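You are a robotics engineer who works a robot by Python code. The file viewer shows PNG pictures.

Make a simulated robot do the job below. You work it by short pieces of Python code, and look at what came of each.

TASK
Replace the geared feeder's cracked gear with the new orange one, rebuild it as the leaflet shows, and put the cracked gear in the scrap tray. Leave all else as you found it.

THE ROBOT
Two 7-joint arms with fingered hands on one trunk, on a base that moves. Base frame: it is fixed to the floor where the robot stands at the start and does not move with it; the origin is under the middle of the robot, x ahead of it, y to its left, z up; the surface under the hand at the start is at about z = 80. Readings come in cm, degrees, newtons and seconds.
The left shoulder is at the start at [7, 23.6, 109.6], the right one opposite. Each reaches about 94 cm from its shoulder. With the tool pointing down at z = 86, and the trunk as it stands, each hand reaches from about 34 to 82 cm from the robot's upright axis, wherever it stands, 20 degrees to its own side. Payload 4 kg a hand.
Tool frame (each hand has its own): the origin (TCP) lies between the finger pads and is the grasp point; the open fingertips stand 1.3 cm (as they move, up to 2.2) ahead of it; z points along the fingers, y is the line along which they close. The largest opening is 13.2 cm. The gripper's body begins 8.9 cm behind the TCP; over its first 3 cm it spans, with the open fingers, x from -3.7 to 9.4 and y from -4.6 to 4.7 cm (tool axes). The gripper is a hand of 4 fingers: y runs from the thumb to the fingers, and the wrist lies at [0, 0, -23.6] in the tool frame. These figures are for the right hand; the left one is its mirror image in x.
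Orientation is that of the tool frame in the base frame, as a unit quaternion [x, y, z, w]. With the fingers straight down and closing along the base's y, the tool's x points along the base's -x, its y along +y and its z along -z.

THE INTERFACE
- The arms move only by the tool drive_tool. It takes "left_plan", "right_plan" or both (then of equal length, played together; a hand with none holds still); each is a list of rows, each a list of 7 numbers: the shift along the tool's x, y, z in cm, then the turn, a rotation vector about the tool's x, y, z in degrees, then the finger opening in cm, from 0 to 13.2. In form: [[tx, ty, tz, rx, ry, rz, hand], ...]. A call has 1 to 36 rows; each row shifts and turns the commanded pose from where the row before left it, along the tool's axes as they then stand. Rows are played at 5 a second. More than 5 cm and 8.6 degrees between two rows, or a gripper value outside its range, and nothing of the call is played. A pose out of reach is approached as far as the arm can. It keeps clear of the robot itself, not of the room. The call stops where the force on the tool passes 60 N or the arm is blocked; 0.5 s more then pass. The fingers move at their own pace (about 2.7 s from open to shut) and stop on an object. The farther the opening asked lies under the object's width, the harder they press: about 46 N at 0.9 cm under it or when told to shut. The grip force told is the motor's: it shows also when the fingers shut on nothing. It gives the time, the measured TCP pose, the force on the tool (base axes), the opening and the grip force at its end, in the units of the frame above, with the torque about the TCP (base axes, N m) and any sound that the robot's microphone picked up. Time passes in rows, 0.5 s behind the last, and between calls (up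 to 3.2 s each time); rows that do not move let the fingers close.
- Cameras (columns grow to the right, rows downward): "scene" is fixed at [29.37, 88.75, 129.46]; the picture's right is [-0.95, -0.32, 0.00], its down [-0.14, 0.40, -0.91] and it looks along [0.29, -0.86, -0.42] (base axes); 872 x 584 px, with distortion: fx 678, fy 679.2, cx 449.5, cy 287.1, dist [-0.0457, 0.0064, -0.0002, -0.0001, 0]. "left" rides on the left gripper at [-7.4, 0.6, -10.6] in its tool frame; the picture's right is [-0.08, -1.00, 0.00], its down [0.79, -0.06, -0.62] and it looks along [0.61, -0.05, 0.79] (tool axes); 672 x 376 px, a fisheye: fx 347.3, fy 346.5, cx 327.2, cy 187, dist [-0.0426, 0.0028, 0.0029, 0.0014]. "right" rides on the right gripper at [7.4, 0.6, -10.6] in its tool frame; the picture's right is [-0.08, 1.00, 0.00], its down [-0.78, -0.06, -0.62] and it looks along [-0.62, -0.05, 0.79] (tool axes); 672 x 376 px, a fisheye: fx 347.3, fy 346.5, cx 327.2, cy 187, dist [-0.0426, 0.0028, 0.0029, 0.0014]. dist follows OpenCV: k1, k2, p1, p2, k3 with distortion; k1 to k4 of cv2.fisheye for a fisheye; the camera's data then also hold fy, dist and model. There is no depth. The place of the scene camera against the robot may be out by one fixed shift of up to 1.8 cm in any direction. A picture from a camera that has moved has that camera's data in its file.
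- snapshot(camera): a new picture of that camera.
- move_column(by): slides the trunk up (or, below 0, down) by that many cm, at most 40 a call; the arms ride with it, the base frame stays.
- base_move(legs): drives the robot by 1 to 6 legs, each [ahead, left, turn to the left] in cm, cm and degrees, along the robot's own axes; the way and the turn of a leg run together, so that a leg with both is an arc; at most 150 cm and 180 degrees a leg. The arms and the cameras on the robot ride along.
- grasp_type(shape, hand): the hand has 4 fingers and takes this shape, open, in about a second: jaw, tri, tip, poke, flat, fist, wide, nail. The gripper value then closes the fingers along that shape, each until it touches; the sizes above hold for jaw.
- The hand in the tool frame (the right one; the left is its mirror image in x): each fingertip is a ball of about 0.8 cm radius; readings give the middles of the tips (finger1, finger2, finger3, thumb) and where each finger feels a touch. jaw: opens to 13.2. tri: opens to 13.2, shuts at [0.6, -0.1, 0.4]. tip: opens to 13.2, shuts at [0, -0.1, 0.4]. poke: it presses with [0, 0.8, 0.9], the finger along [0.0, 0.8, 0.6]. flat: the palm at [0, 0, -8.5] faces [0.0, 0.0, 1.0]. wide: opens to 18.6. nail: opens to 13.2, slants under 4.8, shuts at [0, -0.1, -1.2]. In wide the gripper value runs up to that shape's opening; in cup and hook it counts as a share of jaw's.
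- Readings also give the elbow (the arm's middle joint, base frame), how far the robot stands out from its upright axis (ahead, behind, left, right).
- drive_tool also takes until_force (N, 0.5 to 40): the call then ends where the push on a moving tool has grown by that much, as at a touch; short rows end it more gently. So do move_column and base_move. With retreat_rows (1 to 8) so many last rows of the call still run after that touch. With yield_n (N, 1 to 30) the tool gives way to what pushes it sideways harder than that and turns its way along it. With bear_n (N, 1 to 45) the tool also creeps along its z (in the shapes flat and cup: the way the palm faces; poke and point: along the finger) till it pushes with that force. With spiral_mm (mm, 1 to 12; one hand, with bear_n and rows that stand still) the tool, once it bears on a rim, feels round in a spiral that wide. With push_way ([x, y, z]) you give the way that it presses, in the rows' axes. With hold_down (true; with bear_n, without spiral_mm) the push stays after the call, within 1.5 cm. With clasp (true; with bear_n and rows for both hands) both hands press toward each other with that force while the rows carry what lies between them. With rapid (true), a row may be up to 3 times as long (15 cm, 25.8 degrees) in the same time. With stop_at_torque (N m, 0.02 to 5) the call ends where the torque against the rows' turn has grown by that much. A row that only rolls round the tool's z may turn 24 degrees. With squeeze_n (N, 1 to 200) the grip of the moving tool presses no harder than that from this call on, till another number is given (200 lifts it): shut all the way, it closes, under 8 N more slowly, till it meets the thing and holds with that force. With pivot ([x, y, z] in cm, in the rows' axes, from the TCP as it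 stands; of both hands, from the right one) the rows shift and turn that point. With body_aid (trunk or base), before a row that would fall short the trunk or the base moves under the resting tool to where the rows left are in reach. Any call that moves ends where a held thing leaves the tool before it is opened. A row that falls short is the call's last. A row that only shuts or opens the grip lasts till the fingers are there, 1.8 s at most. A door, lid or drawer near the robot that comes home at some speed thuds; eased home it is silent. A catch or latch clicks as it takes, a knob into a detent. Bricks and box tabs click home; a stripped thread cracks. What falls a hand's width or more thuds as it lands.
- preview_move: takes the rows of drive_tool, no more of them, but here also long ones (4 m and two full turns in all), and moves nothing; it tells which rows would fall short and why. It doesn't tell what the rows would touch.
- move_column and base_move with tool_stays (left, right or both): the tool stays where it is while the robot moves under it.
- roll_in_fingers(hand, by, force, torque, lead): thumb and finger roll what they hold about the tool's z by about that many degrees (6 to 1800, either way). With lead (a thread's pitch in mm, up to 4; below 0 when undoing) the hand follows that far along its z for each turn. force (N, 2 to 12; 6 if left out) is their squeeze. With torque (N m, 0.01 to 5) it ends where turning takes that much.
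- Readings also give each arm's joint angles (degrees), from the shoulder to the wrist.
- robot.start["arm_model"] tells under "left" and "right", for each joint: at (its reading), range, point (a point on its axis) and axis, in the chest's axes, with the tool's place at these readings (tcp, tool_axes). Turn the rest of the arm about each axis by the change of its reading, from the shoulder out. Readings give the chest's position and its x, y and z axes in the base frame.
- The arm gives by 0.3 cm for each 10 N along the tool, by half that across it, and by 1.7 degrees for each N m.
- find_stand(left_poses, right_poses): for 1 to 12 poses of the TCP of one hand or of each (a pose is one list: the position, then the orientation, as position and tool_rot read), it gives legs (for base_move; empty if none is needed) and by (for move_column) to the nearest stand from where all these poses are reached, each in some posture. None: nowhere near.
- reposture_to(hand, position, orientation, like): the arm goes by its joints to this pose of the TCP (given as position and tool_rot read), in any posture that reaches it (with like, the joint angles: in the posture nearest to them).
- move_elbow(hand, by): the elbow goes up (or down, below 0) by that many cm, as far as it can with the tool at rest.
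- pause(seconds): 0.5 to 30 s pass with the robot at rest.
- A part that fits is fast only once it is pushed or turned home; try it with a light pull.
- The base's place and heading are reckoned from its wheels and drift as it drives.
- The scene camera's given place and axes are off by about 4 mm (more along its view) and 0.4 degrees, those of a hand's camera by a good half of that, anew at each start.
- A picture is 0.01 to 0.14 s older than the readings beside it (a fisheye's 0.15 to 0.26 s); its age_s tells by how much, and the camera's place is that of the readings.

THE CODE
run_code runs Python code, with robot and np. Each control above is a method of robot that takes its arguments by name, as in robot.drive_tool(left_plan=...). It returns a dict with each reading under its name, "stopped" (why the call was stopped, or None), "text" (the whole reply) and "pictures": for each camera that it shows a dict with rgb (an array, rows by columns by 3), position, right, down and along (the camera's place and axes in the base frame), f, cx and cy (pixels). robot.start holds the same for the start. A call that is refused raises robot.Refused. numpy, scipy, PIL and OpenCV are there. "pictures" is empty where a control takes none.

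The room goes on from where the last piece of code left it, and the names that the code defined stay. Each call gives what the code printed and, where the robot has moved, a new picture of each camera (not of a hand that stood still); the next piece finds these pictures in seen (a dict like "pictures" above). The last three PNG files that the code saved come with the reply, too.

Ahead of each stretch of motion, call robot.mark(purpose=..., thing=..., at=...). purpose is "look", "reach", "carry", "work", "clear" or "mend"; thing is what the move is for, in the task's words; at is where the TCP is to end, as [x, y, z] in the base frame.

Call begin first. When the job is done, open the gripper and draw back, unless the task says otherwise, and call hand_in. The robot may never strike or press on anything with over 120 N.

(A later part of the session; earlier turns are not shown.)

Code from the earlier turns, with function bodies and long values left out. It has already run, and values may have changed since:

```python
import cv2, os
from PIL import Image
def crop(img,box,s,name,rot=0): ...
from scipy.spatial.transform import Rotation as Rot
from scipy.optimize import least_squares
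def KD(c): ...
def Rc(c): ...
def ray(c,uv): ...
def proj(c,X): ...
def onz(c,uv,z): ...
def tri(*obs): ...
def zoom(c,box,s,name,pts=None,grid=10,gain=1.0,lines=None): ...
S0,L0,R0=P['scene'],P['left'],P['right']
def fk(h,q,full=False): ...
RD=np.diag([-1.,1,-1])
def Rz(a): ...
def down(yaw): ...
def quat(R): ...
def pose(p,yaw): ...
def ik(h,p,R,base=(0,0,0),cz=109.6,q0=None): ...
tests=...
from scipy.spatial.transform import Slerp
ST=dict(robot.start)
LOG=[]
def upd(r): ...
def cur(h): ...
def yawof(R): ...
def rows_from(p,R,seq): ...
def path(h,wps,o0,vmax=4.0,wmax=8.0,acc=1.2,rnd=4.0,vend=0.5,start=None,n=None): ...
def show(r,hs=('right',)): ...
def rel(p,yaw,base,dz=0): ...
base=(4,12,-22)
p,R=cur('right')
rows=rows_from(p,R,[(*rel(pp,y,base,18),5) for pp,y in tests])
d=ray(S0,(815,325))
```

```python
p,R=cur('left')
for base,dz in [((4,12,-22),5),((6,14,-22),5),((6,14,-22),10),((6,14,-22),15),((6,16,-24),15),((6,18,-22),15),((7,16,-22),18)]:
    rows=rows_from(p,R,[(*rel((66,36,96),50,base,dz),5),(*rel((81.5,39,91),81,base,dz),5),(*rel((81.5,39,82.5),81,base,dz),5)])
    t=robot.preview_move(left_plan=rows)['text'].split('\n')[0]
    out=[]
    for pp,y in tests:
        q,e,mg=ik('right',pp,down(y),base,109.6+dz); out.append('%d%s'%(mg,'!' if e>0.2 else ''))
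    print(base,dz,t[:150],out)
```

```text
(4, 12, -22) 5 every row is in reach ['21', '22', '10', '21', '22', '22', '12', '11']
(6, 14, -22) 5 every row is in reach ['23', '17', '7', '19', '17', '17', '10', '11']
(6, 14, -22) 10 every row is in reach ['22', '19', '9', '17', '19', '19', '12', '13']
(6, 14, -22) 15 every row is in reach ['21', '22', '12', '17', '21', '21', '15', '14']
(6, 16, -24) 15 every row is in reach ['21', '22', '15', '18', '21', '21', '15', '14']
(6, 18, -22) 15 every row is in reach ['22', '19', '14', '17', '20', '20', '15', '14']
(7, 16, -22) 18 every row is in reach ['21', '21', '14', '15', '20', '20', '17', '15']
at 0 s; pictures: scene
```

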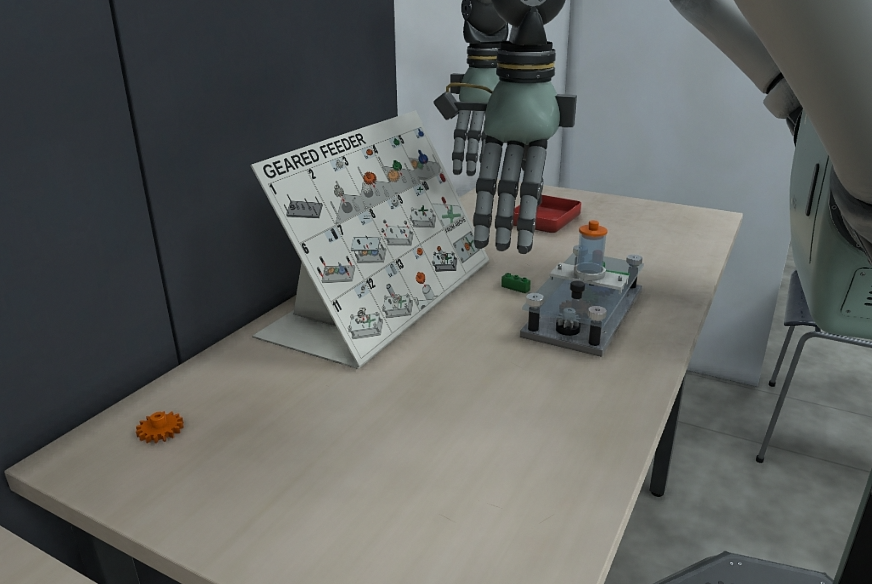

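```python
base,dz=(6,16,-23),15
p,R=cur('right'); pl,Rl=cur('left')
T2=[((39.7,-7.4,104),-9),((39.7,-7.4,90),-9),((39.7,-7.4,88),81),((45.9,2.5,87),81),((36.9,3.7,87),81),((36.9,3.7,87),0),((33.8,-16.8,87),0),((33.8,-16.8,87),81),((32,-30,82),81),((32,-30,82),0),((52,-47,87),0)]
rows=rows_from(p,R,[(*rel(pp,y,base,dz),5) for pp,y in T2])
lrows=rows_from(pl,Rl,[(*rel((56,36,100),50,base,dz),5)]*len(T2))
print(robot.preview_move(right_plan=rows,left_plan=lrows)['text'])
rows=rows_from(p,R,[(*rel((40,-35,100),0,base,dz),5)]*4)
lrows=rows_from(pl,Rl,[(*rel(pp,y,base,dz),5) for pp,y in [((40.5,-2,100),81),((40.5,-2,85),81),((40.5,-2,85),-9),((45,22,85),-9)]])
print(robot.preview_move(right_plan=rows,left_plan=lrows)['text'])
```

```text
every row is in reach
left fingertips at the last pose, as now bent (base frame): [[31.8, 42.2, 84.5], [31.2, 40.0, 84.5], [30.5, 37.8, 84.5], [45.5, 35.7, 84.7]]
right fingertips at the last pose, as now bent (base frame): [[61.9, -34.2, 71.6], [64.0, -33.3, 71.6], [66.1, -32.4, 71.6], [69.8, -47.0, 71.7]]
every row is in reach
left fingertips at the last pose, as now bent (base frame): [[34.1, 28.4, 69.5], [31.8, 27.9, 69.5], [29.6, 27.3, 69.5], [35.5, 13.3, 69.6]]
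right fingertips at the last pose, as now bent (base frame): [[46.1, -27.8, 84.5], [48.2, -26.9, 84.5], [50.3, -26.0, 84.5], [54.0, -40.6, 84.7]]
at 0 s; pictures: scene
```

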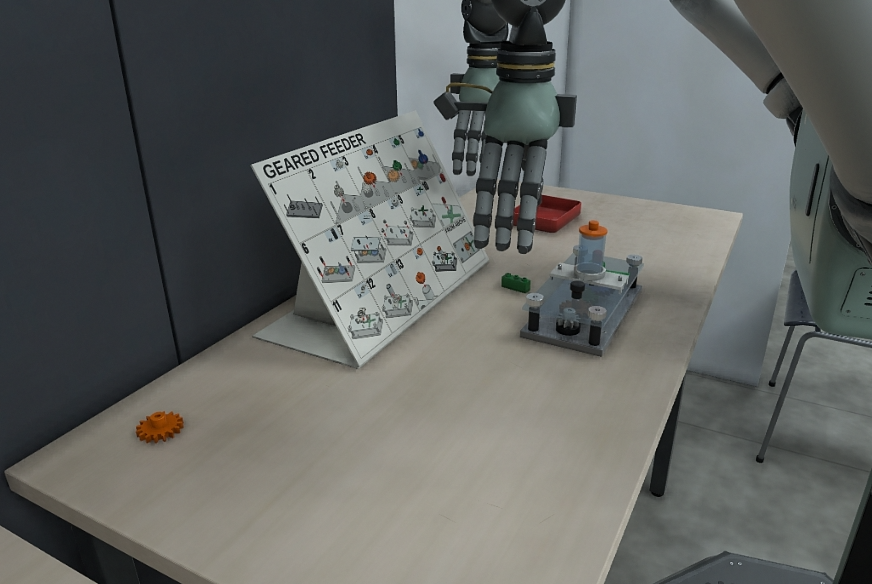

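```python
robot.mark(purpose='reach',thing='geared feeder',at=[53.7,-26.3,115.4])
r=upd(robot.move_column(by=15)); show(r,('left','right')); PA=r['pictures']
PA={c:robot.snapshot(camera=c)['pictures'][c] for c in ('left','right')}
r=upd(robot.base_move(legs=[[2.7,17.0,-23]])); show(r,('left','right')); print(ST['robot x, y, heading'],ST['chest position'])
```

```text
t 2.4 stopped None
left [ 45.32  17.86 118.92] yaw 0.0 z [-0.  0. -1.] F [0.5, 0.0, -0.8] T [0.01, -0.03, -0.01] open 13.19 grip 0.1 q [144.2, 33.9, -114.2, 110.8, -83.9, 43.7, -110.5]
  tips [[-2.24, 7.38, 0.52], [0.0, 7.46, 0.53], [2.33, 7.4, 0.44], [-0.05, -7.65, 0.39]]
right [ 60.41 -20.38 115.28] yaw 0.0 z [-0.  0. -1.] F [-0.2, -0.5, -0.3] T [-0.03, -0.02, 0.0] open 13.19 grip 0.0 q [131.3, 20.2, -125.5, 74.9, -83.7, 41.5, 44.7]
  tips [[2.29, 7.45, 0.42], [0.11, 7.44, 0.5], [-2.26, 7.32, 0.51], [-0.01, -7.53, 0.45]]
t 4.2 stopped None
left [ 54.08  14.45 119.1 ] yaw -22.7 z [-0.  0. -1.] F [0.2, -0.7, -1.2] T [0.02, -0.02, 0.04] open 13.19 grip 0.0 q [144.3, 33.9, -114.1, 110.9, -83.9, 43.7, -110.3]
  tips [[-2.24, 7.38, 0.52], [0.0, 7.46, 0.53], [2.33, 7.4, 0.44], [-0.05, -7.65, 0.39]]
right [ 53.36 -26.64 115.45] yaw -23.0 z [-0.  0. -1.] F [-0.9, -0.4, 0.4] T [0.01, -0.01, 0.0] open 13.19 grip 0.0 q [131.4, 20.2, -125.5, 74.9, -83.8, 41.5, 44.7]
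  tips [[2.29, 7.45, 0.42], [0.11, 7.44, 0.5], [-2.26, 7.32, 0.51], [-0.01, -7.53, 0.45]]
[5.97, 15.78, -22.7] [6.16, 15.37, 124.54]
at 4 s; pictures: scene, right, left
```

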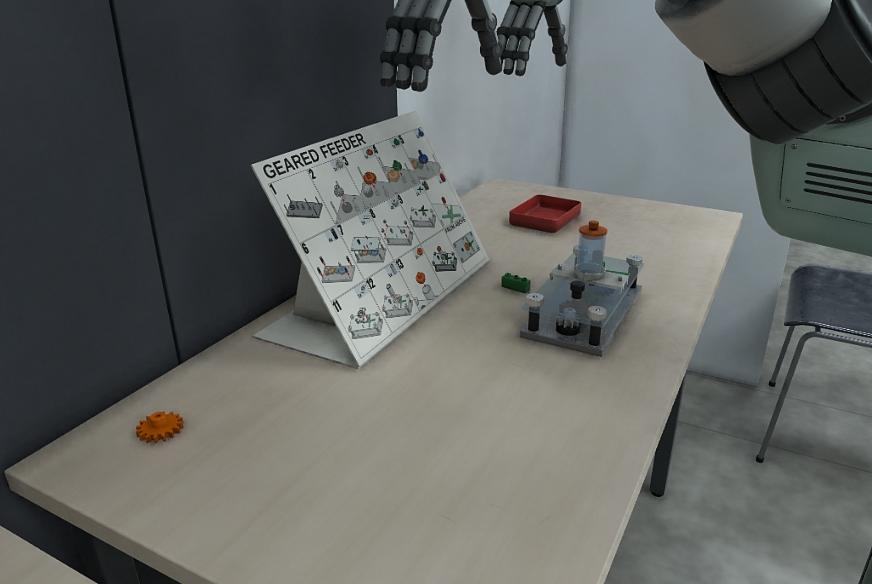

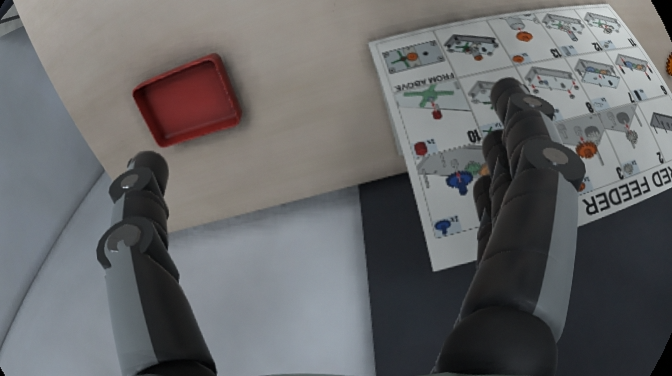

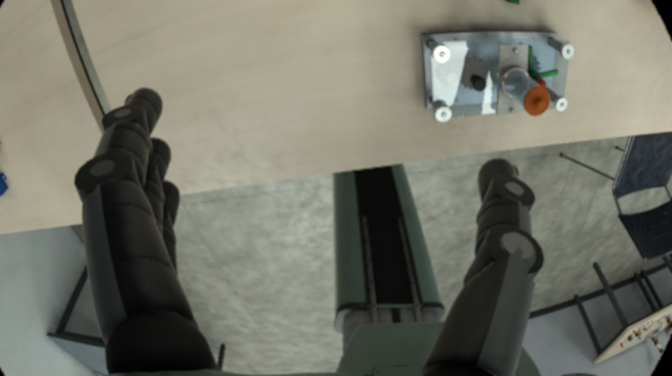

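```python
S1,L1,R1=seen['scene'],seen['left'],seen['right']
def leaf(c,name,s=30):
    BL=np.array([66.13,18.11,80.7]); BR=np.array([59.53,-23.18,80.9]); ex=(BR-BL)/np.linalg.norm(BR-BL)
    hz=np.cross(ex,[0,0,1]); hz=hz*np.sign(hz[0]); ey=hz*0.5+np.array([0,0,0.866])
    a,b=np.meshgrid(np.arange(-1,43,1/s),np.arange(31,-1,-1/s))
    X=BL+a.reshape(-1,1)*ex+b.reshape(-1,1)*ey
    uv=proj(c,X).astype(np.float32).reshape(*a.shape,2)
    im=cv2.remap(c['rgb'],uv[...,0],uv[...,1],cv2.INTER_CUBIC)
    Image.fromarray(np.clip(im*1.4,0,255).astype(np.uint8)).save(name)
leaf(PA['right'],'a.png'); leaf(R1,'b.png')
zoom(L1,(410,15,590,135),6,'c.png')
```

```text
at 4 s; pictures: a.png, b.png, c.png
```

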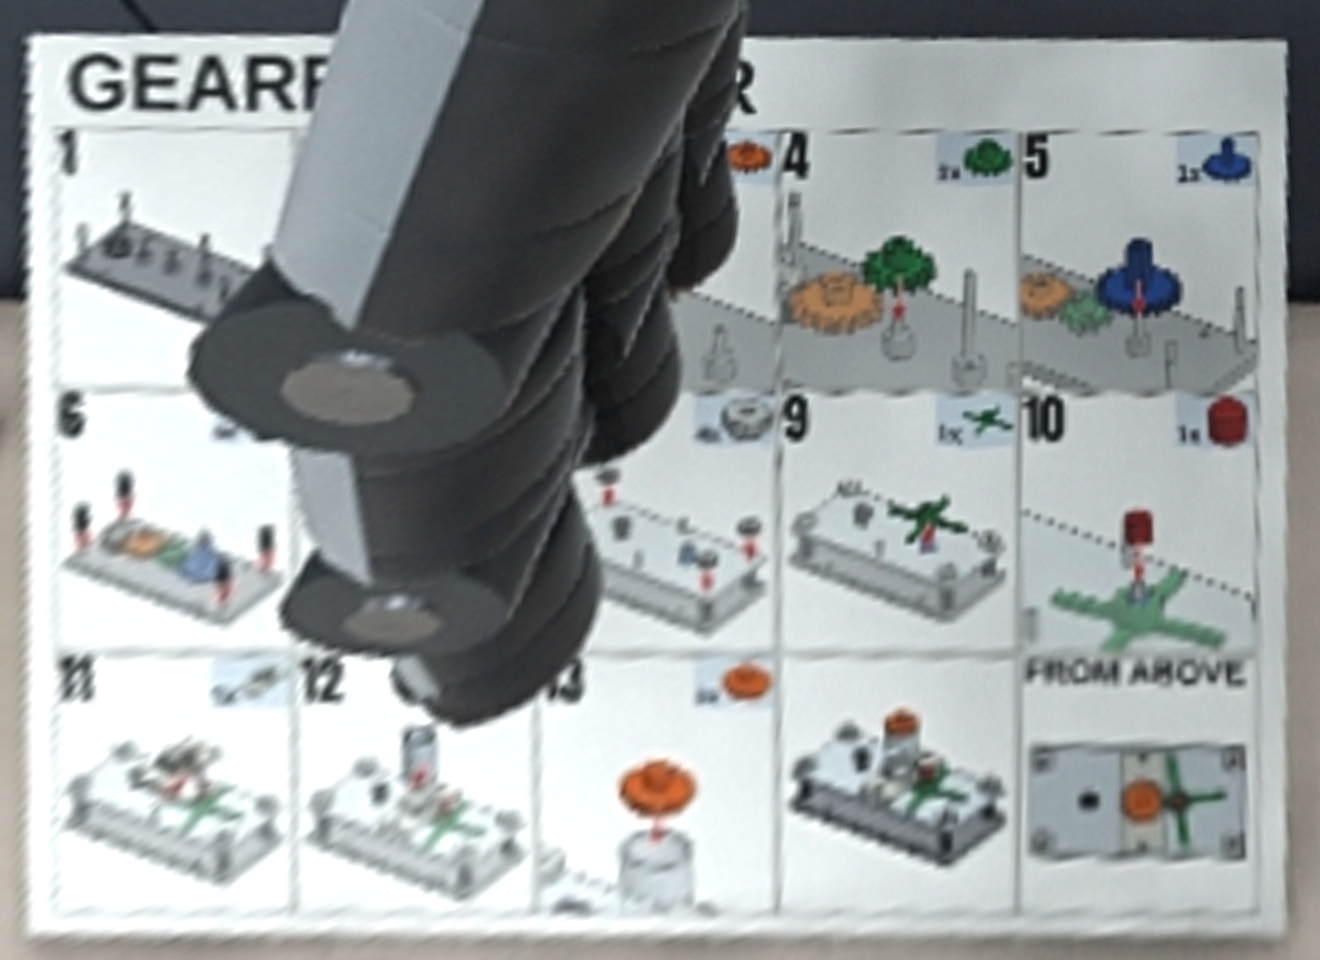

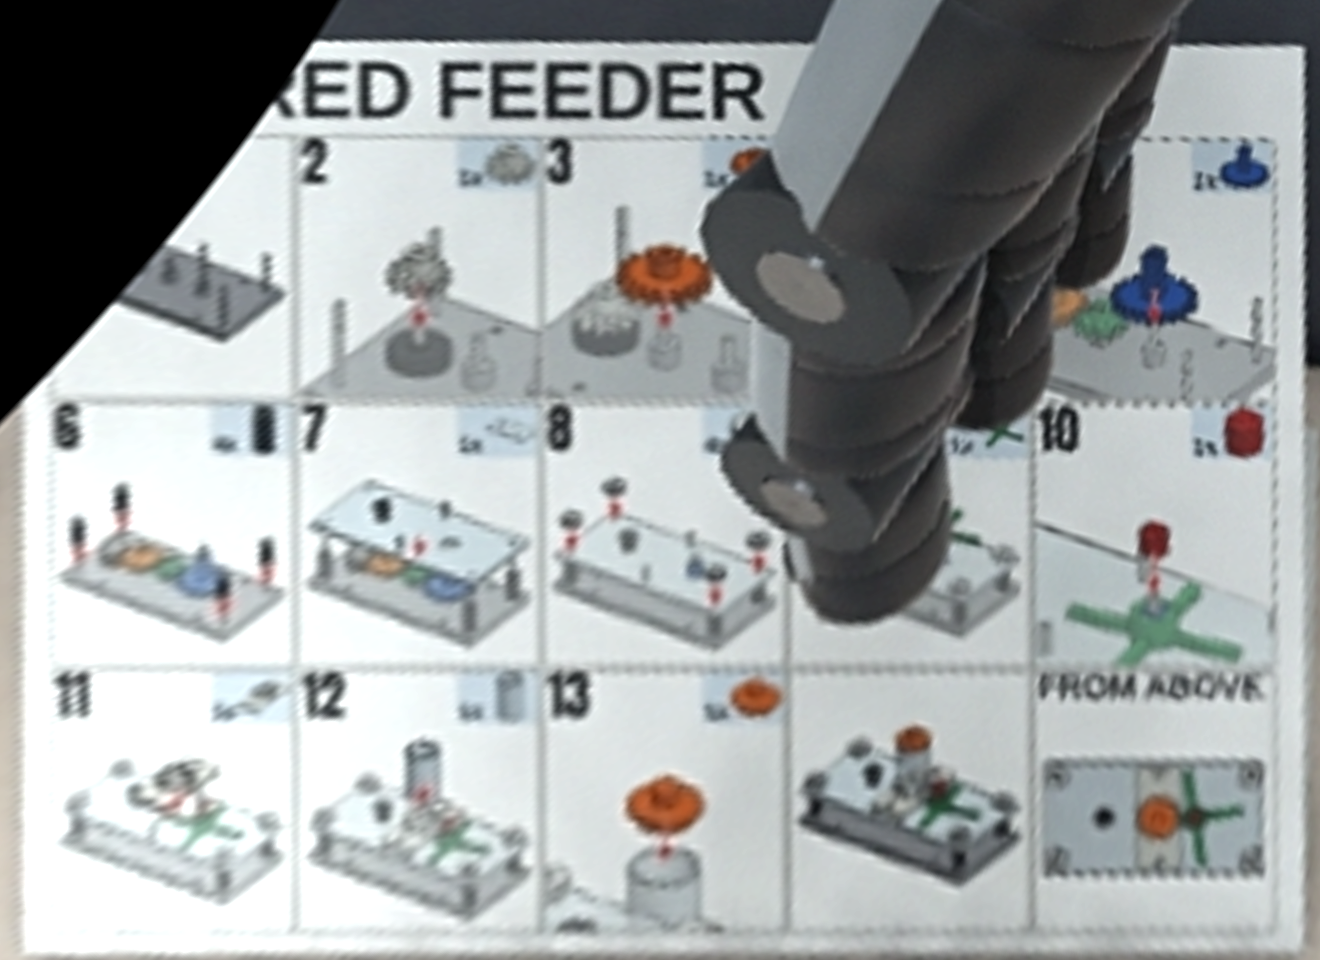

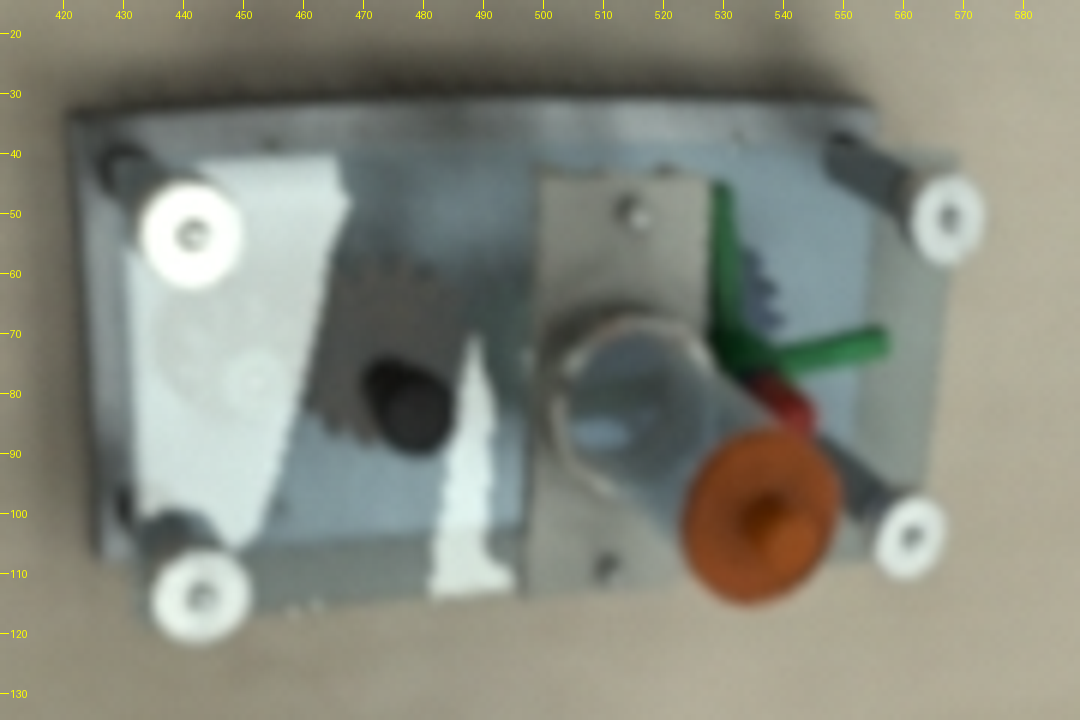

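```python
def go(h,wps,o0=None,kw=None,quiet=False,**pk):
    rows=path(h,wps,OPEN[h] if o0 is None else o0,**pk)
    r=upd(robot.drive_tool(**{h+'_plan':rows},**(kw or {}))); OPEN[h]=wps[-1][2]
    if not quiet: show(r,(h,))
    return r
OPEN={'left':13.2,'right':13.2}
def snap(c): return robot.snapshot(camera=c)['pictures'][c]
YF=81.3
robot.mark(purpose='reach',thing='hopper tube with its lid',at=[39.0,-19,102])
r=go('right',[((39.0,-19,102),down(YF),9.0)])
R2=snap('right')
zoom(R2,(136,0,536,300),3,'a.png',grid=20)
```

```text
t 8.4 stopped None
right [ 38.98 -18.87 101.97] yaw 81.6 z [-0. -0. -1.] F [0.2, 0.1, -0.6] T [0.0, -0.01, 0.01] open 8.93 grip 0.1 q [133.1, 36.9, -126.6, 125.1, -64.5, 22.4, -22.1]
  tips [[2.27, 5.3, 0.52], [-0.01, 5.33, 0.47], [-2.33, 5.34, 0.55], [0.03, -5.42, 0.41]]
   right joints allow a turn about the tool's z of [190.0, -150.0]
at 8 s; pictures: scene, right, a.png
```

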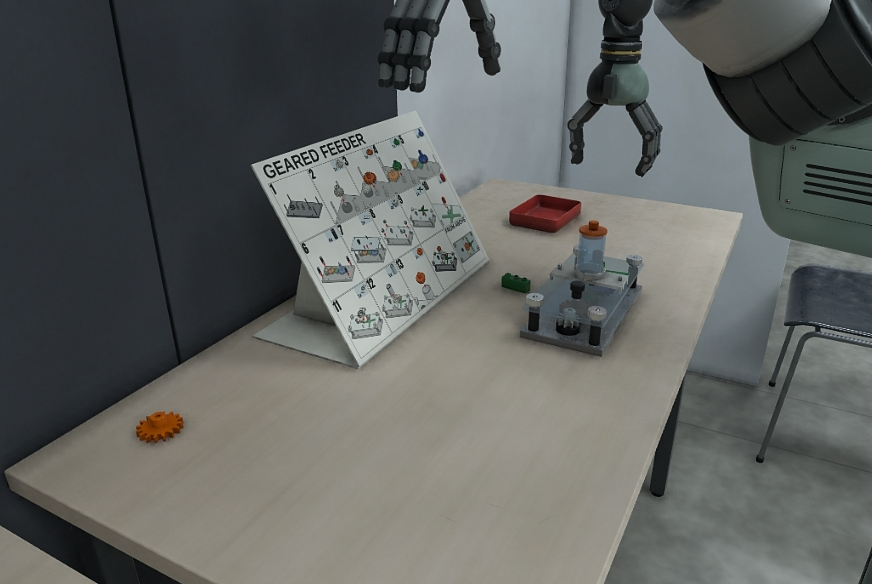

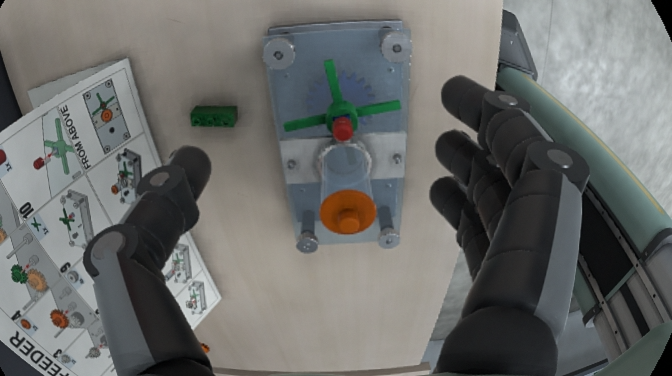

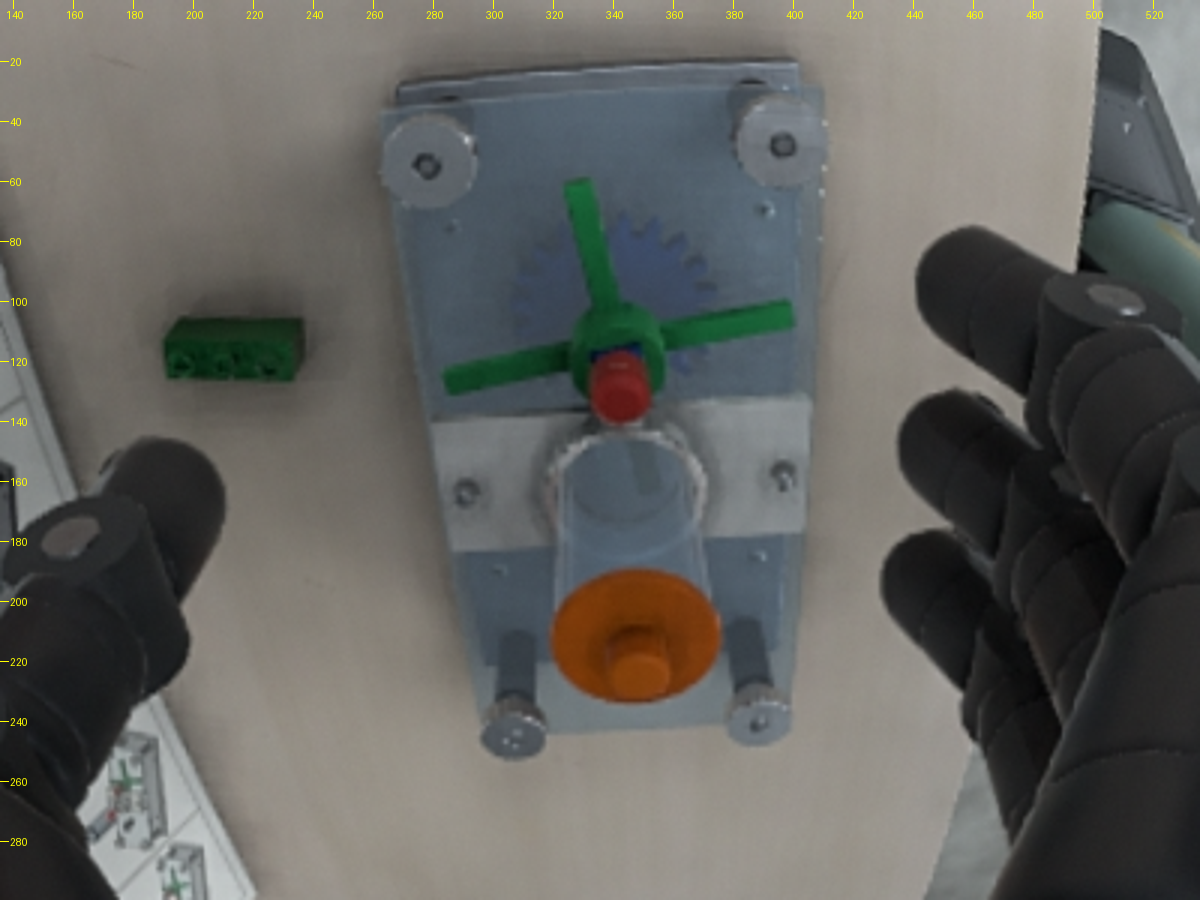

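```python
zoom(R2,(255,10,420,145),7,'a.png')
zoom(R2,(265,125,415,265),7,'b.png')
obs={'A':((306.5,245.7),(441.8,53.3),(534.6,296.3)),'B':((388.3,240.6),(443,113.8),(596.9,309.2)),'C':((277.8,54.9),(568,50.6),(580,247)),'D':((396.4,47.8),(561.7,103.7),(633.7,256.7)),
'dowelfar':((291,164.8),(516,50.5),(559.3,264.8)),'dowelnear':((397.5,159.3),(511,110),(619.4,276.5)),'lidknob':((348.2,224),(539,104.5),(593.3,222))}
for k,(a,b,c) in obs.items(): print(k,*tri((R2,a),(L1,b)),'| S',*tri((R2,a),(S1,c)))
```

```text
A [45.65  1.41 86.63] [array([1.5, 0.5]), array([ 0.3, -1.3])] | S [45.91  1.25 86.72] [array([-1.2,  0.5]), array([0.9, 0.4])]
B [36.62  2.85 86.54] [array([1.6, 0.7]), array([ 0.1, -1.4])] | S [36.86  2.47 86.75] [array([-0.6,  0.2]), array([0.5, 0.1])]
C [ 42.46 -19.63  86.6 ] [array([1.7, 0.5]), array([ 0.4, -0.7])] | S [ 42.64 -19.77  86.91] [array([-1.5,  0.5]), array([0.7, 0.2])]
D [ 33.39 -18.24  86.51] [array([1.3, 0.5]), array([ 0.1, -0.6])] | S [ 33.62 -18.41  86.91] [array([-1. ,  0.2]), array([ 0.5, -0. ])]
dowelfar [44.09 -9.66 87.07] [array([2. , 0.6]), array([ 0.4, -1.2])] | S [44.36 -9.91 87.35] [array([-1.9,  0.7]), array([1.1, 0.4])]
dowelnear [34.67 -8.05 86.9 ] [array([1.4, 0.5]), array([ 0.1, -0.9])] | S [34.94 -8.46 87.37] [array([-1.1,  0.2]), array([0.7, 0. ])]
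lidknob [39.45 -8.67 94.77] [array([2.4, 0.9]), array([ 0.3, -1.4])] | S [39.67 -9.25 95.28] [array([-1.8,  0.6]), array([0.9, 0.2])]
at 8 s; pictures: a.png, b.png
```

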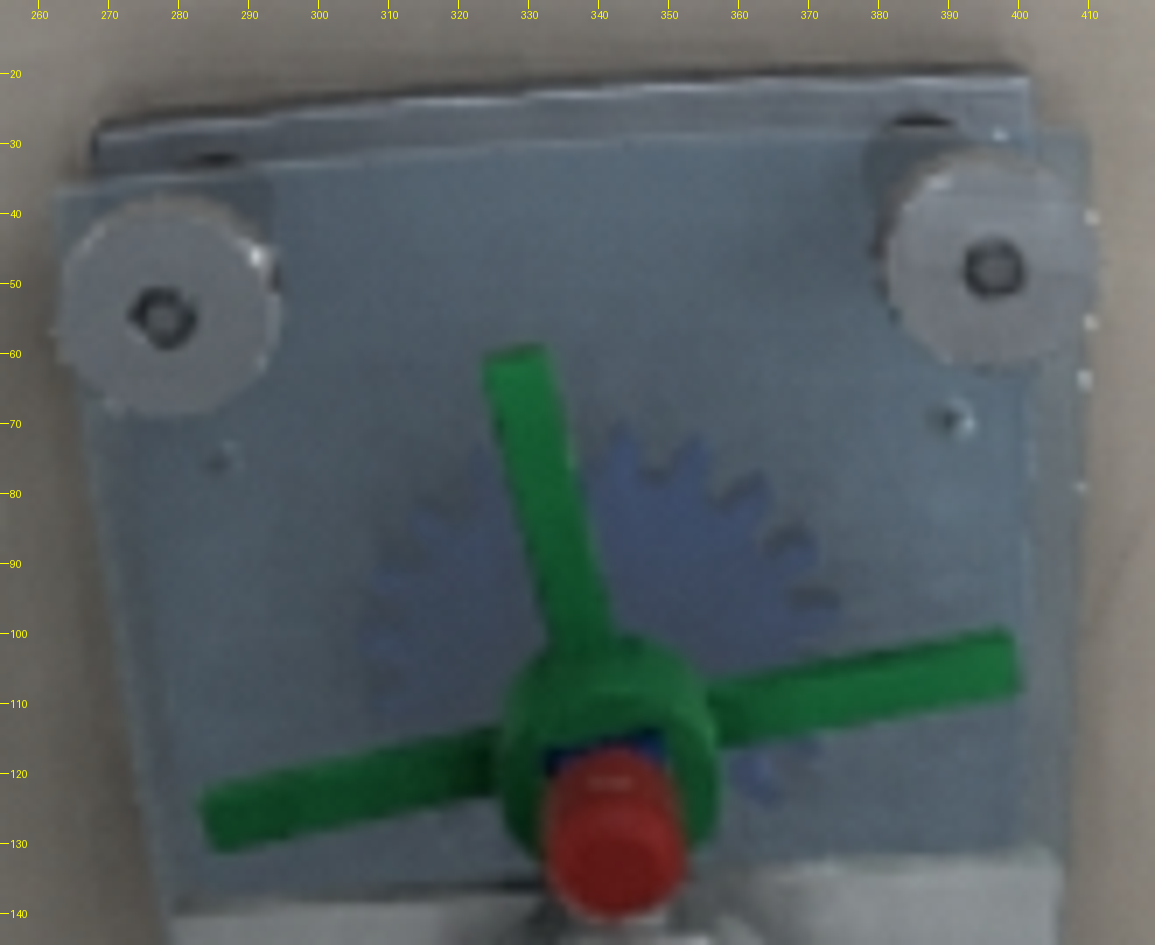

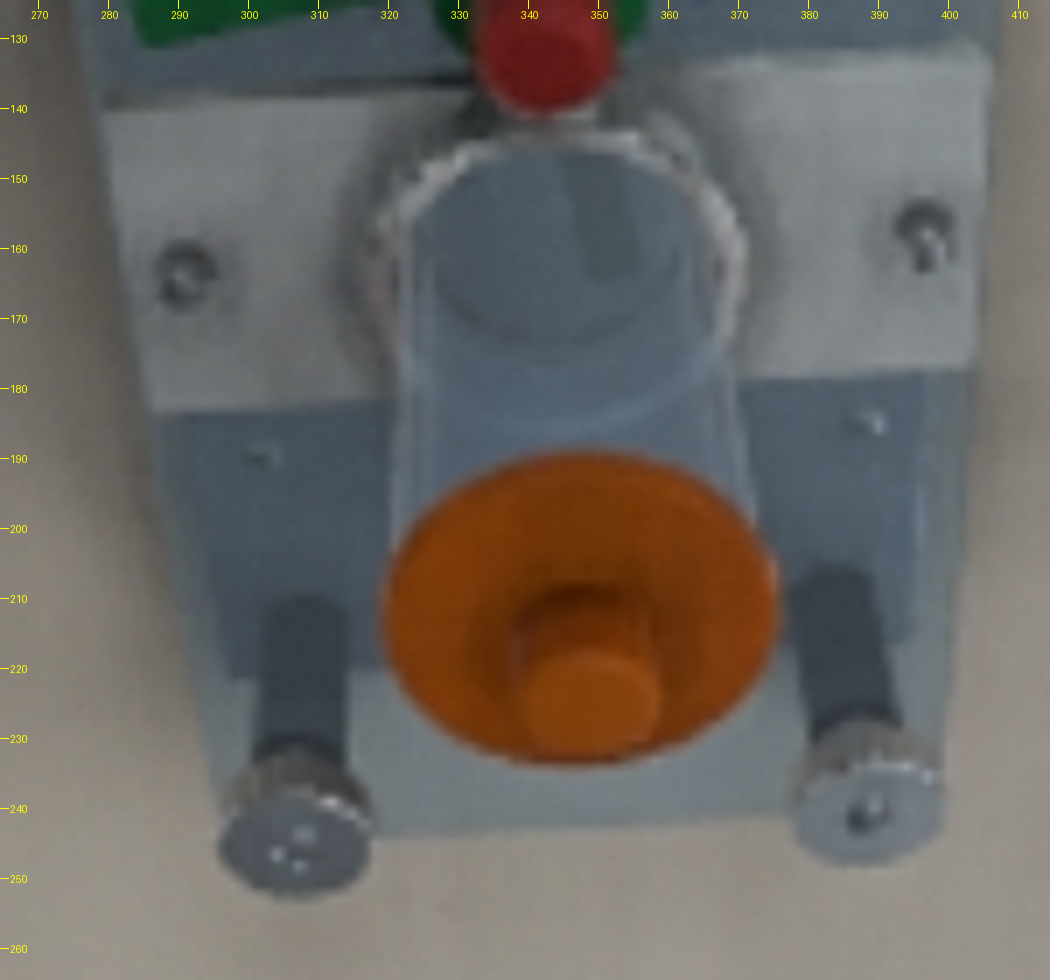

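```python
robot.mark(purpose='reach',thing='hopper tube with its lid',at=[39.5,-9.2,96.5])
r=go('right',[((39.4,-11.5,98.5),down(YF),8.0),((39.5,-9.2,96.5),down(YF),7.5)])
R3=snap('right'); S3=snap('scene')
zoom(R3,(200,0,500,220),4,'a.png',grid=10)
zoom(S3,(520,130,680,310),6,'b.png',grid=10)
```

```text
t 10.2 stopped None
right [39.56 -9.03 96.55] yaw 81.6 z [ 0.  0. -1.] F [-0.5, -1.2, 0.8] T [-0.01, 0.0, 0.0] open 7.41 grip 0.2 q [122.9, 23.6, -121.2, 126.7, -58.9, 14.2, -5.4]
  tips [[2.28, 4.57, 0.51], [-0.03, 4.51, 0.44], [-2.33, 4.54, 0.49], [-0.09, -4.52, 0.5]]
   right joints allow a turn about the tool's z of [180.0, -170.0]
at 10 s; pictures: scene, right, a.png, b.png
```

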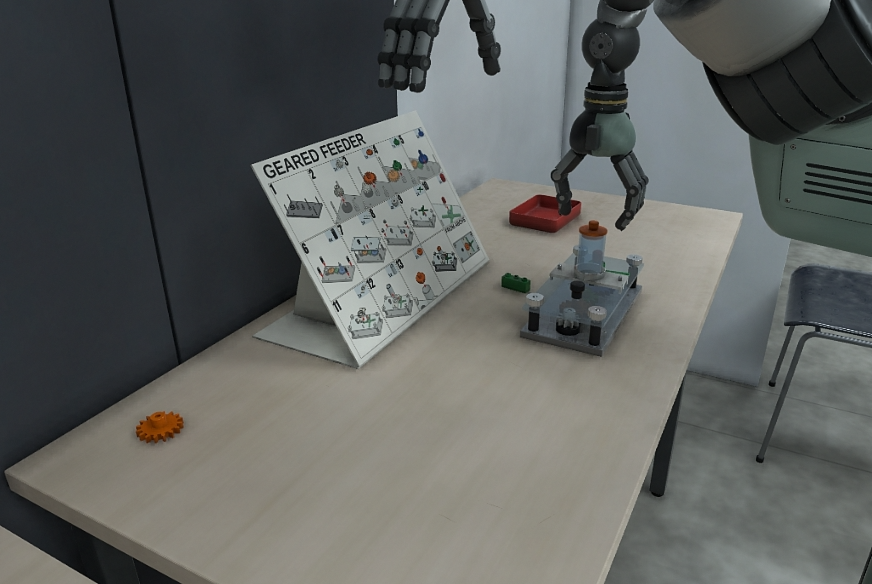

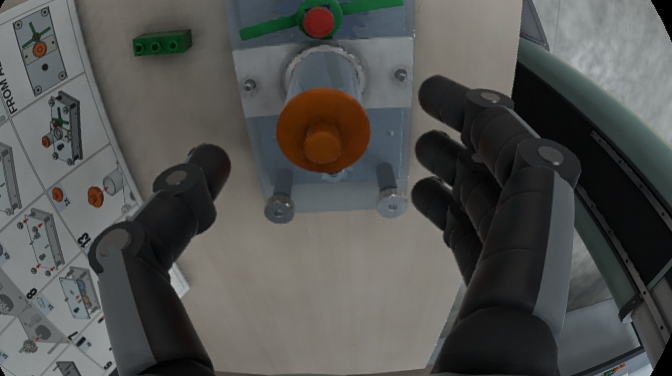

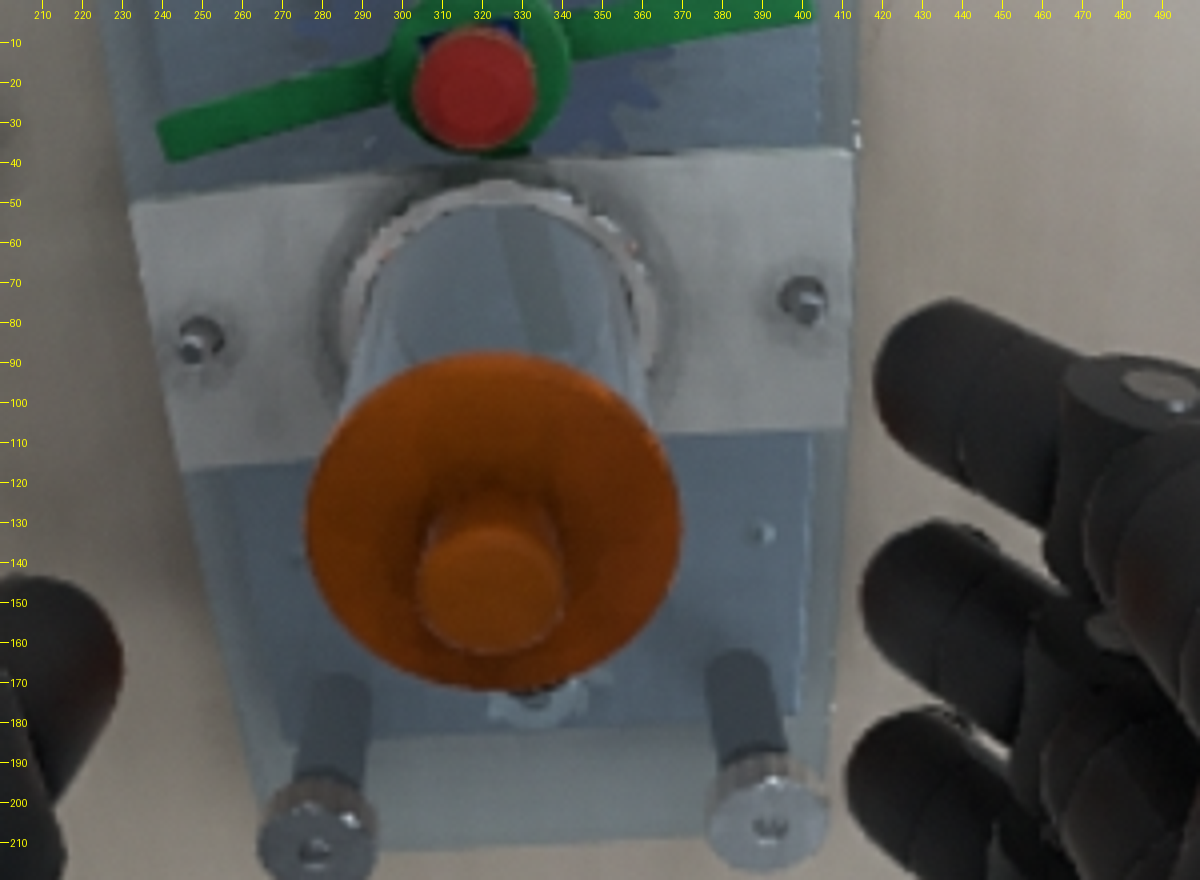

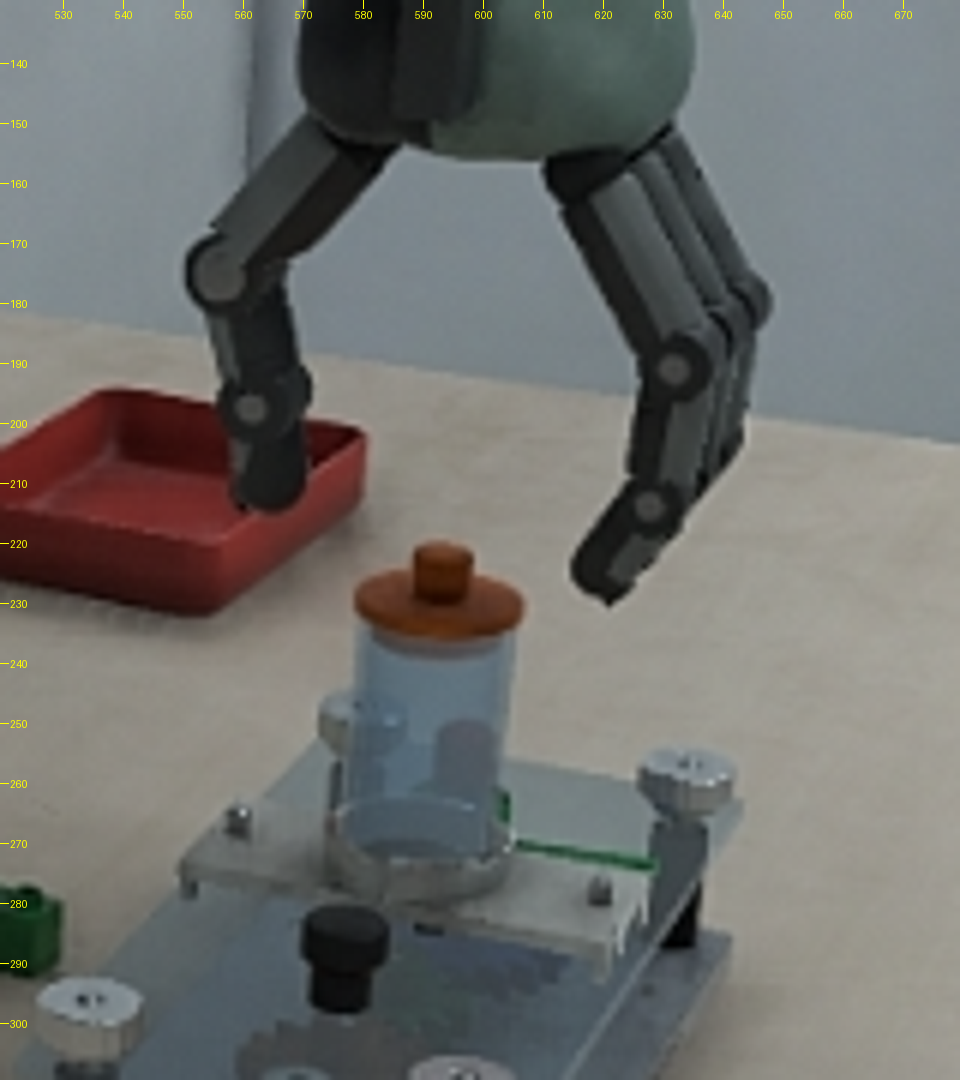

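```python
def tipsW(h):
    p,R=cur(h); return p+np.array(ST[h+'_fingertips'])@R.T
def sphere_outline(c,X,r,n=48):
    d=np.array(X)-c['position']; L=np.linalg.norm(d); d/=L
    a=np.cross(d,[0.3,0.2,1]); a/=np.linalg.norm(a); b=np.cross(d,a); t=np.linspace(0,2*np.pi,n)
    return proj(c,X+r*L/np.sqrt(L*L-r*r)*(np.outer(np.cos(t),a)+np.outer(np.sin(t),b)))
def circ(X,r,n=60,t0=0,t1=360):
    t=np.radians(np.linspace(t0,t1,n)); return np.array(X)+r*np.c_[np.cos(t),np.sin(t),0*t]
T3=tipsW('right'); print(T3,proj(R3,T3),proj(S3,T3))
p,R=cur('right'); print(R.T@(R3['position']-p),Rc(R3)@R)
zoom(R3,(400,60,500,230),6,'a.png',lines=[sphere_outline(R3,X,0.8) for X in T3],gain=2)
zoom(R3,(170,125,250,215),8,'b.png',lines=[sphere_outline(R3,X,0.8) for X in T3],gain=2)
zoom(S3,(545,185,650,245),10,'c.png',lines=[sphere_outline(S3,X,0.8) for X in T3],gain=1.5)
```

```text
[[ 34.71 -10.61  96.03]
 [ 35.1   -8.34  96.11]
 [ 35.41  -6.06  96.07]
 [ 44.05  -9.6   96.06]] [[443.13 102.42]
 [436.83 156.44]
 [431.36 200.03]
 [212.75 171.35]] [[629.23 218.24]
 [625.1  222.3 ]
 [621.36 227.38]
 [565.98 213.47]]
[  7.42   0.78 -10.61] [[-0.08  1.    0.  ]
 [-0.78 -0.06 -0.62]
 [-0.62 -0.05  0.79]]
at 10 s; pictures: a.png, b.png, c.png
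```

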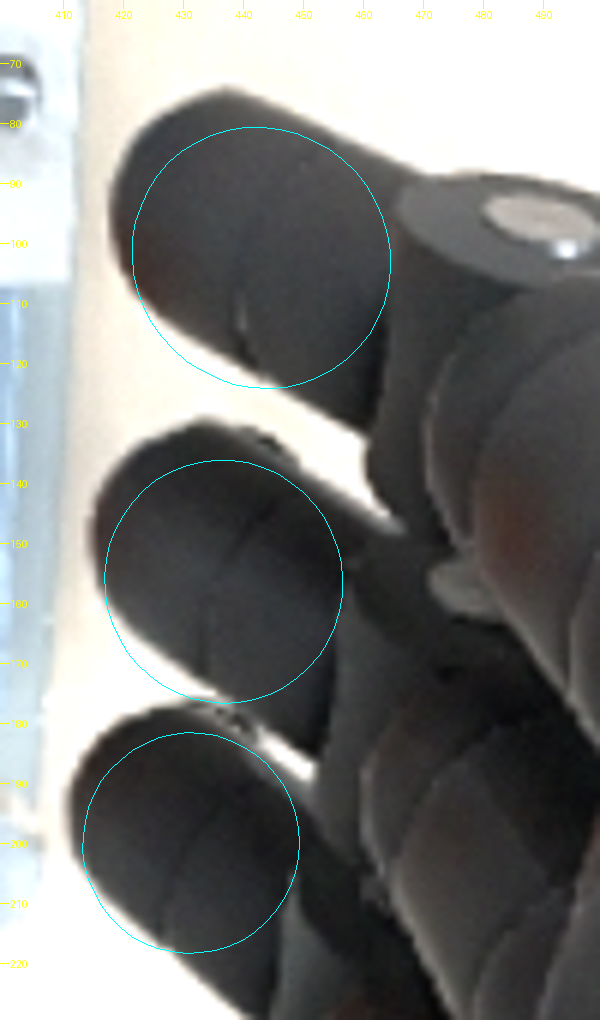

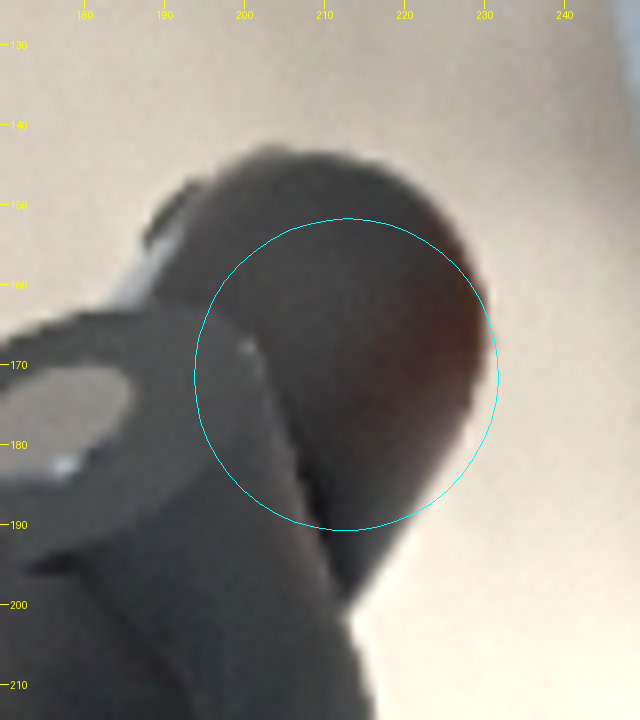

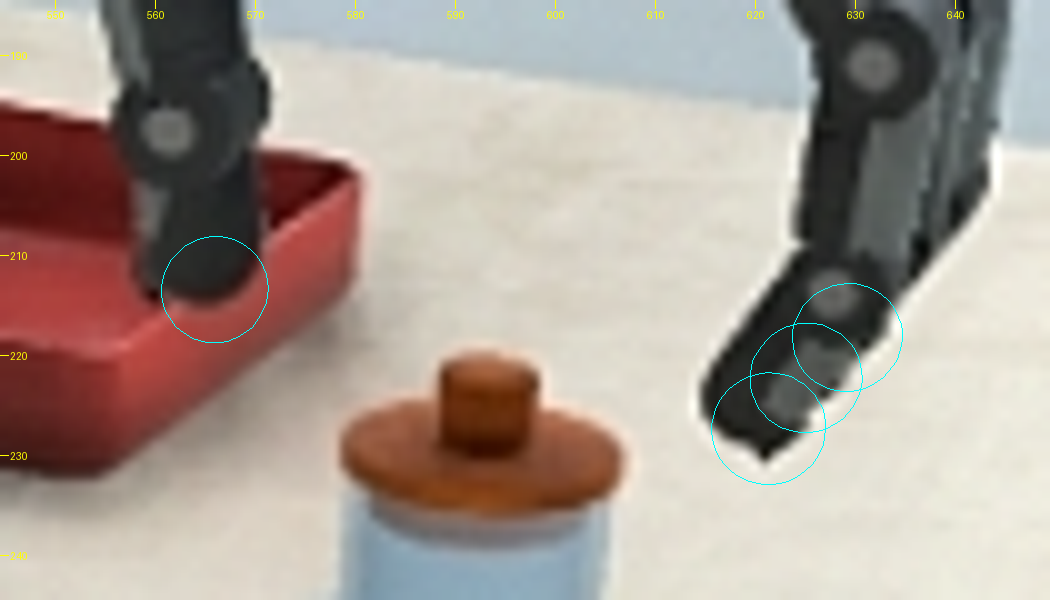

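```python
rs=robot.snapshot(camera='right'); print({k:v for k,v in rs.items() if k not in('pictures','text')}); print(rs['pictures']['right']['position'],R3['position'],seen['right']['position'],ST['right_position'])
CAL={'right':np.zeros(6),'left':np.zeros(6),'scene':np.zeros(6)}
def cal(c,kind=None,x=None,e=None):
    kind=kind or c['kind']; x=CAL[kind] if x is None else x
    if e is None: e=c.get('err',np.zeros(6))
    x=x+e
    M=Rc(c); d=dict(c); d['position']=np.array(c['position'])+M.T@x[:3]
    M2=Rot.from_rotvec(np.radians(x[3:])).as_matrix().T@M
    d['right'],d['down'],d['along']=M2; return d
IM={}
def reg(name,c,kind): c['kind']=kind; IM[name]=c; return c
reg('R2',R2,'right');reg('R3',R3,'right');reg('L1',L1,'left');reg('S',S1,'scene')
OBS={ # point: {image:(u,v)}
'A':{'R2':(306.5,245.7),'R3':(278.3,212.2),'L1':(441.8,53.3),'S':(534.6,296.3)},
'B':{'R2':(388.3,240.6),'R3':(392,206.2),'L1':(443,113.8),'S':(596.9,309.2)},
'C':{'R2':(277.8,54.9),'L1':(568,50.6),'S':(580,247)},
'D':{'R2':(396.4,47.8),'L1':(561.7,103.7),'S':(633.7,256.7)},
'dowF':{'R2':(290.7,165.5),'R3':(247.8,86),'L1':(516,50.5),'S':(559.3,264.8)},
'dowN':{'R2':(397.5,160.3),'R3':(402.3,77),'L1':(511,110),'S':(619.4,276.5)},
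'lidknob':{'R2':(348.4,224.6),'R3':(322,146.6),'S':(593.4,221.5)},
'br1':{'R2':(279,140.3),'R3':(232,50.3),'L1':(527.5,43.5)},
'br2':{'R2':(405.7,133),'R3':(412.5,37),'S':(628,274)},
'br3':{'R2':(286,183.5),'R3':(244.8,117.3),'L1':(499.5,43.5),'S':(549.7,273.3)},
'br4':{'R2':(403.3,177.2),'R3':(410,106),'L1':(497,114),'S':(621.3,286.5)},
'cap':{'R2':(342.3,132.3),'R3':(317.9,22.7),'S':(597.3,252)},
'armF':{'R2':(283.7,127.3),'R3':(240,35.3),'L1':(529.5,44.8)},
'scrB':{'R2':(388.7,184.8),'R3':(390,132.7),'S':(604,331.3)},
}
KNOWN=[] # (image, world point, uv, sigma px)
for X,uv in zip(T3,[(440,96),(434,150),(429,194.5),(211,163.5)]): KNOWN.append(('R3',X,uv,3.0))
KNOWN+= [('S',T3[3],(564.5,209.7),1.5),('S',T3[2],(620.3,224.2),1.5)]
PTS={}
def BA(verbose=True,pe=(0.05,0.08)):
    names=list(OBS); ims=[k for k in IM if k!='S' and (any(k in o for o in OBS.values()) or any(k==q[0] for q in KNOWN))]
    for n in names:
        if n not in PTS: PTS[n]=tri(*[(IM[k],uv) for k,uv in OBS[n].items()])[0]
    x0=np.r_[CAL['right'],CAL['left'],CAL['scene'],np.zeros(6*len(ims)),np.concatenate([PTS[n] for n in names])]
    sg={'right':0.6,'left':1.0,'scene':0.6}
    def un(x):
        C={'right':x[:6],'left':x[6:12],'scene':x[12:18]}; E={k:x[18+6*i:24+6*i] for i,k in enumerate(ims)}; E['S']=np.zeros(6)
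        return C,E,dict(zip(names,x[18+6*len(ims):].reshape(-1,3)))
    def f(x,rep=False):
        C,E,Pn=un(x); out=[]
        for k in ims+['S']:
            c=cal(IM[k],x=C[IM[k]['kind']],e=E[k]); ns=[n for n in names if k in OBS[n]]
            if ns:
                rr=proj(c,np.array([Pn[n] for n in ns]))-np.array([OBS[n][k] for n in ns]); out.append(rr.ravel()/sg[IM[k]['kind']])
                if rep: print(k,'rms %.2f'%np.sqrt((rr**2).mean()),[(n,np.round(v,1).tolist()) for n,v in zip(ns,rr) if np.abs(v).max()>1.3])
            for q in KNOWN:
                if q[0]==k:
                    rr=proj(c,q[1])-q[2]; out.append(rr/q[3])
                    if rep: print('   known',k,np.round(rr,1))
        out+=[C['right']/[.15,.15,.2,.2,.2,.2],C['left']/[.15,.15,.2,.2,.2,.2],C['scene']/[1.2,1.2,1.2,.4,.4,.4]]+[E[k]/np.repeat(pe,3) for k in ims]
        for fn in EXTRA: out.append(np.atleast_1d(fn(Pn)))
        return np.concatenate(out)
    s=least_squares(f,x0,loss='soft_l1',f_scale=2.0); C,E,Pn=un(s.x); CAL.update(C); PTS.update(Pn)
    for k in ims: IM[k]['err']=E[k]
    if verbose:
        f(s.x,True); print(CAL)
        for n in names: print(n,PTS[n])
EXTRA=[lambda P:np.array([P[a][2]-P['A'][2] for a in 'BCD'])/0.05, lambda P:(P['A']+P['D']-P['B']-P['C'])/0.03]
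BA()
```

```text
{'stopped': None, 'taken': ''}
[ 37.68 -16.3  107.13] [ 37.68 -16.3  107.13] [ 37.68 -16.3  107.13] [39.56, -9.03, 96.55]
R2 rms 0.19 []
R3 rms 0.17 []
   known R3 [ 0.5 -0. ]
   known R3 [0.5 0.6]
   known R3 [0.3 0.5]
   known R3 [-1.3  2.3]
L1 rms 0.33 []
S rms 0.29 []
   known S [0.1 1.1]
   known S [-0.2  0.4]
{'right': array([ 0.09,  0.18,  0.07, -0.02,  0.05, -0.02]), 'left': array([-0.03, -0.06, -0.07,  0.07, -0.01, -0.02]), 'scene': array([ 0.31,  0.16,  0.34, -0.09, -0.03,  0.08])}
A [45.74  1.52 86.61]
B [36.67  2.9  86.61]
C [ 42.52 -19.5   86.62]
D [ 33.46 -18.12  86.61]
dowF [44.22 -9.56 87.19]
dowN [34.76 -8.   87.17]
lidknob [39.51 -8.84 95.13]
br1 [ 44.64 -11.99  86.57]
br2 [ 33.68 -10.39  86.74]
br3 [45.38 -7.25 86.57]
br4 [34.38 -5.63 86.65]
cap [ 38.92 -12.71  88.81]
armF [ 44.09 -12.67  85.7 ]
scrB [35.62 -0.77 81.4 ]
at 10 s; pictures: none, as the robot has not moved
```

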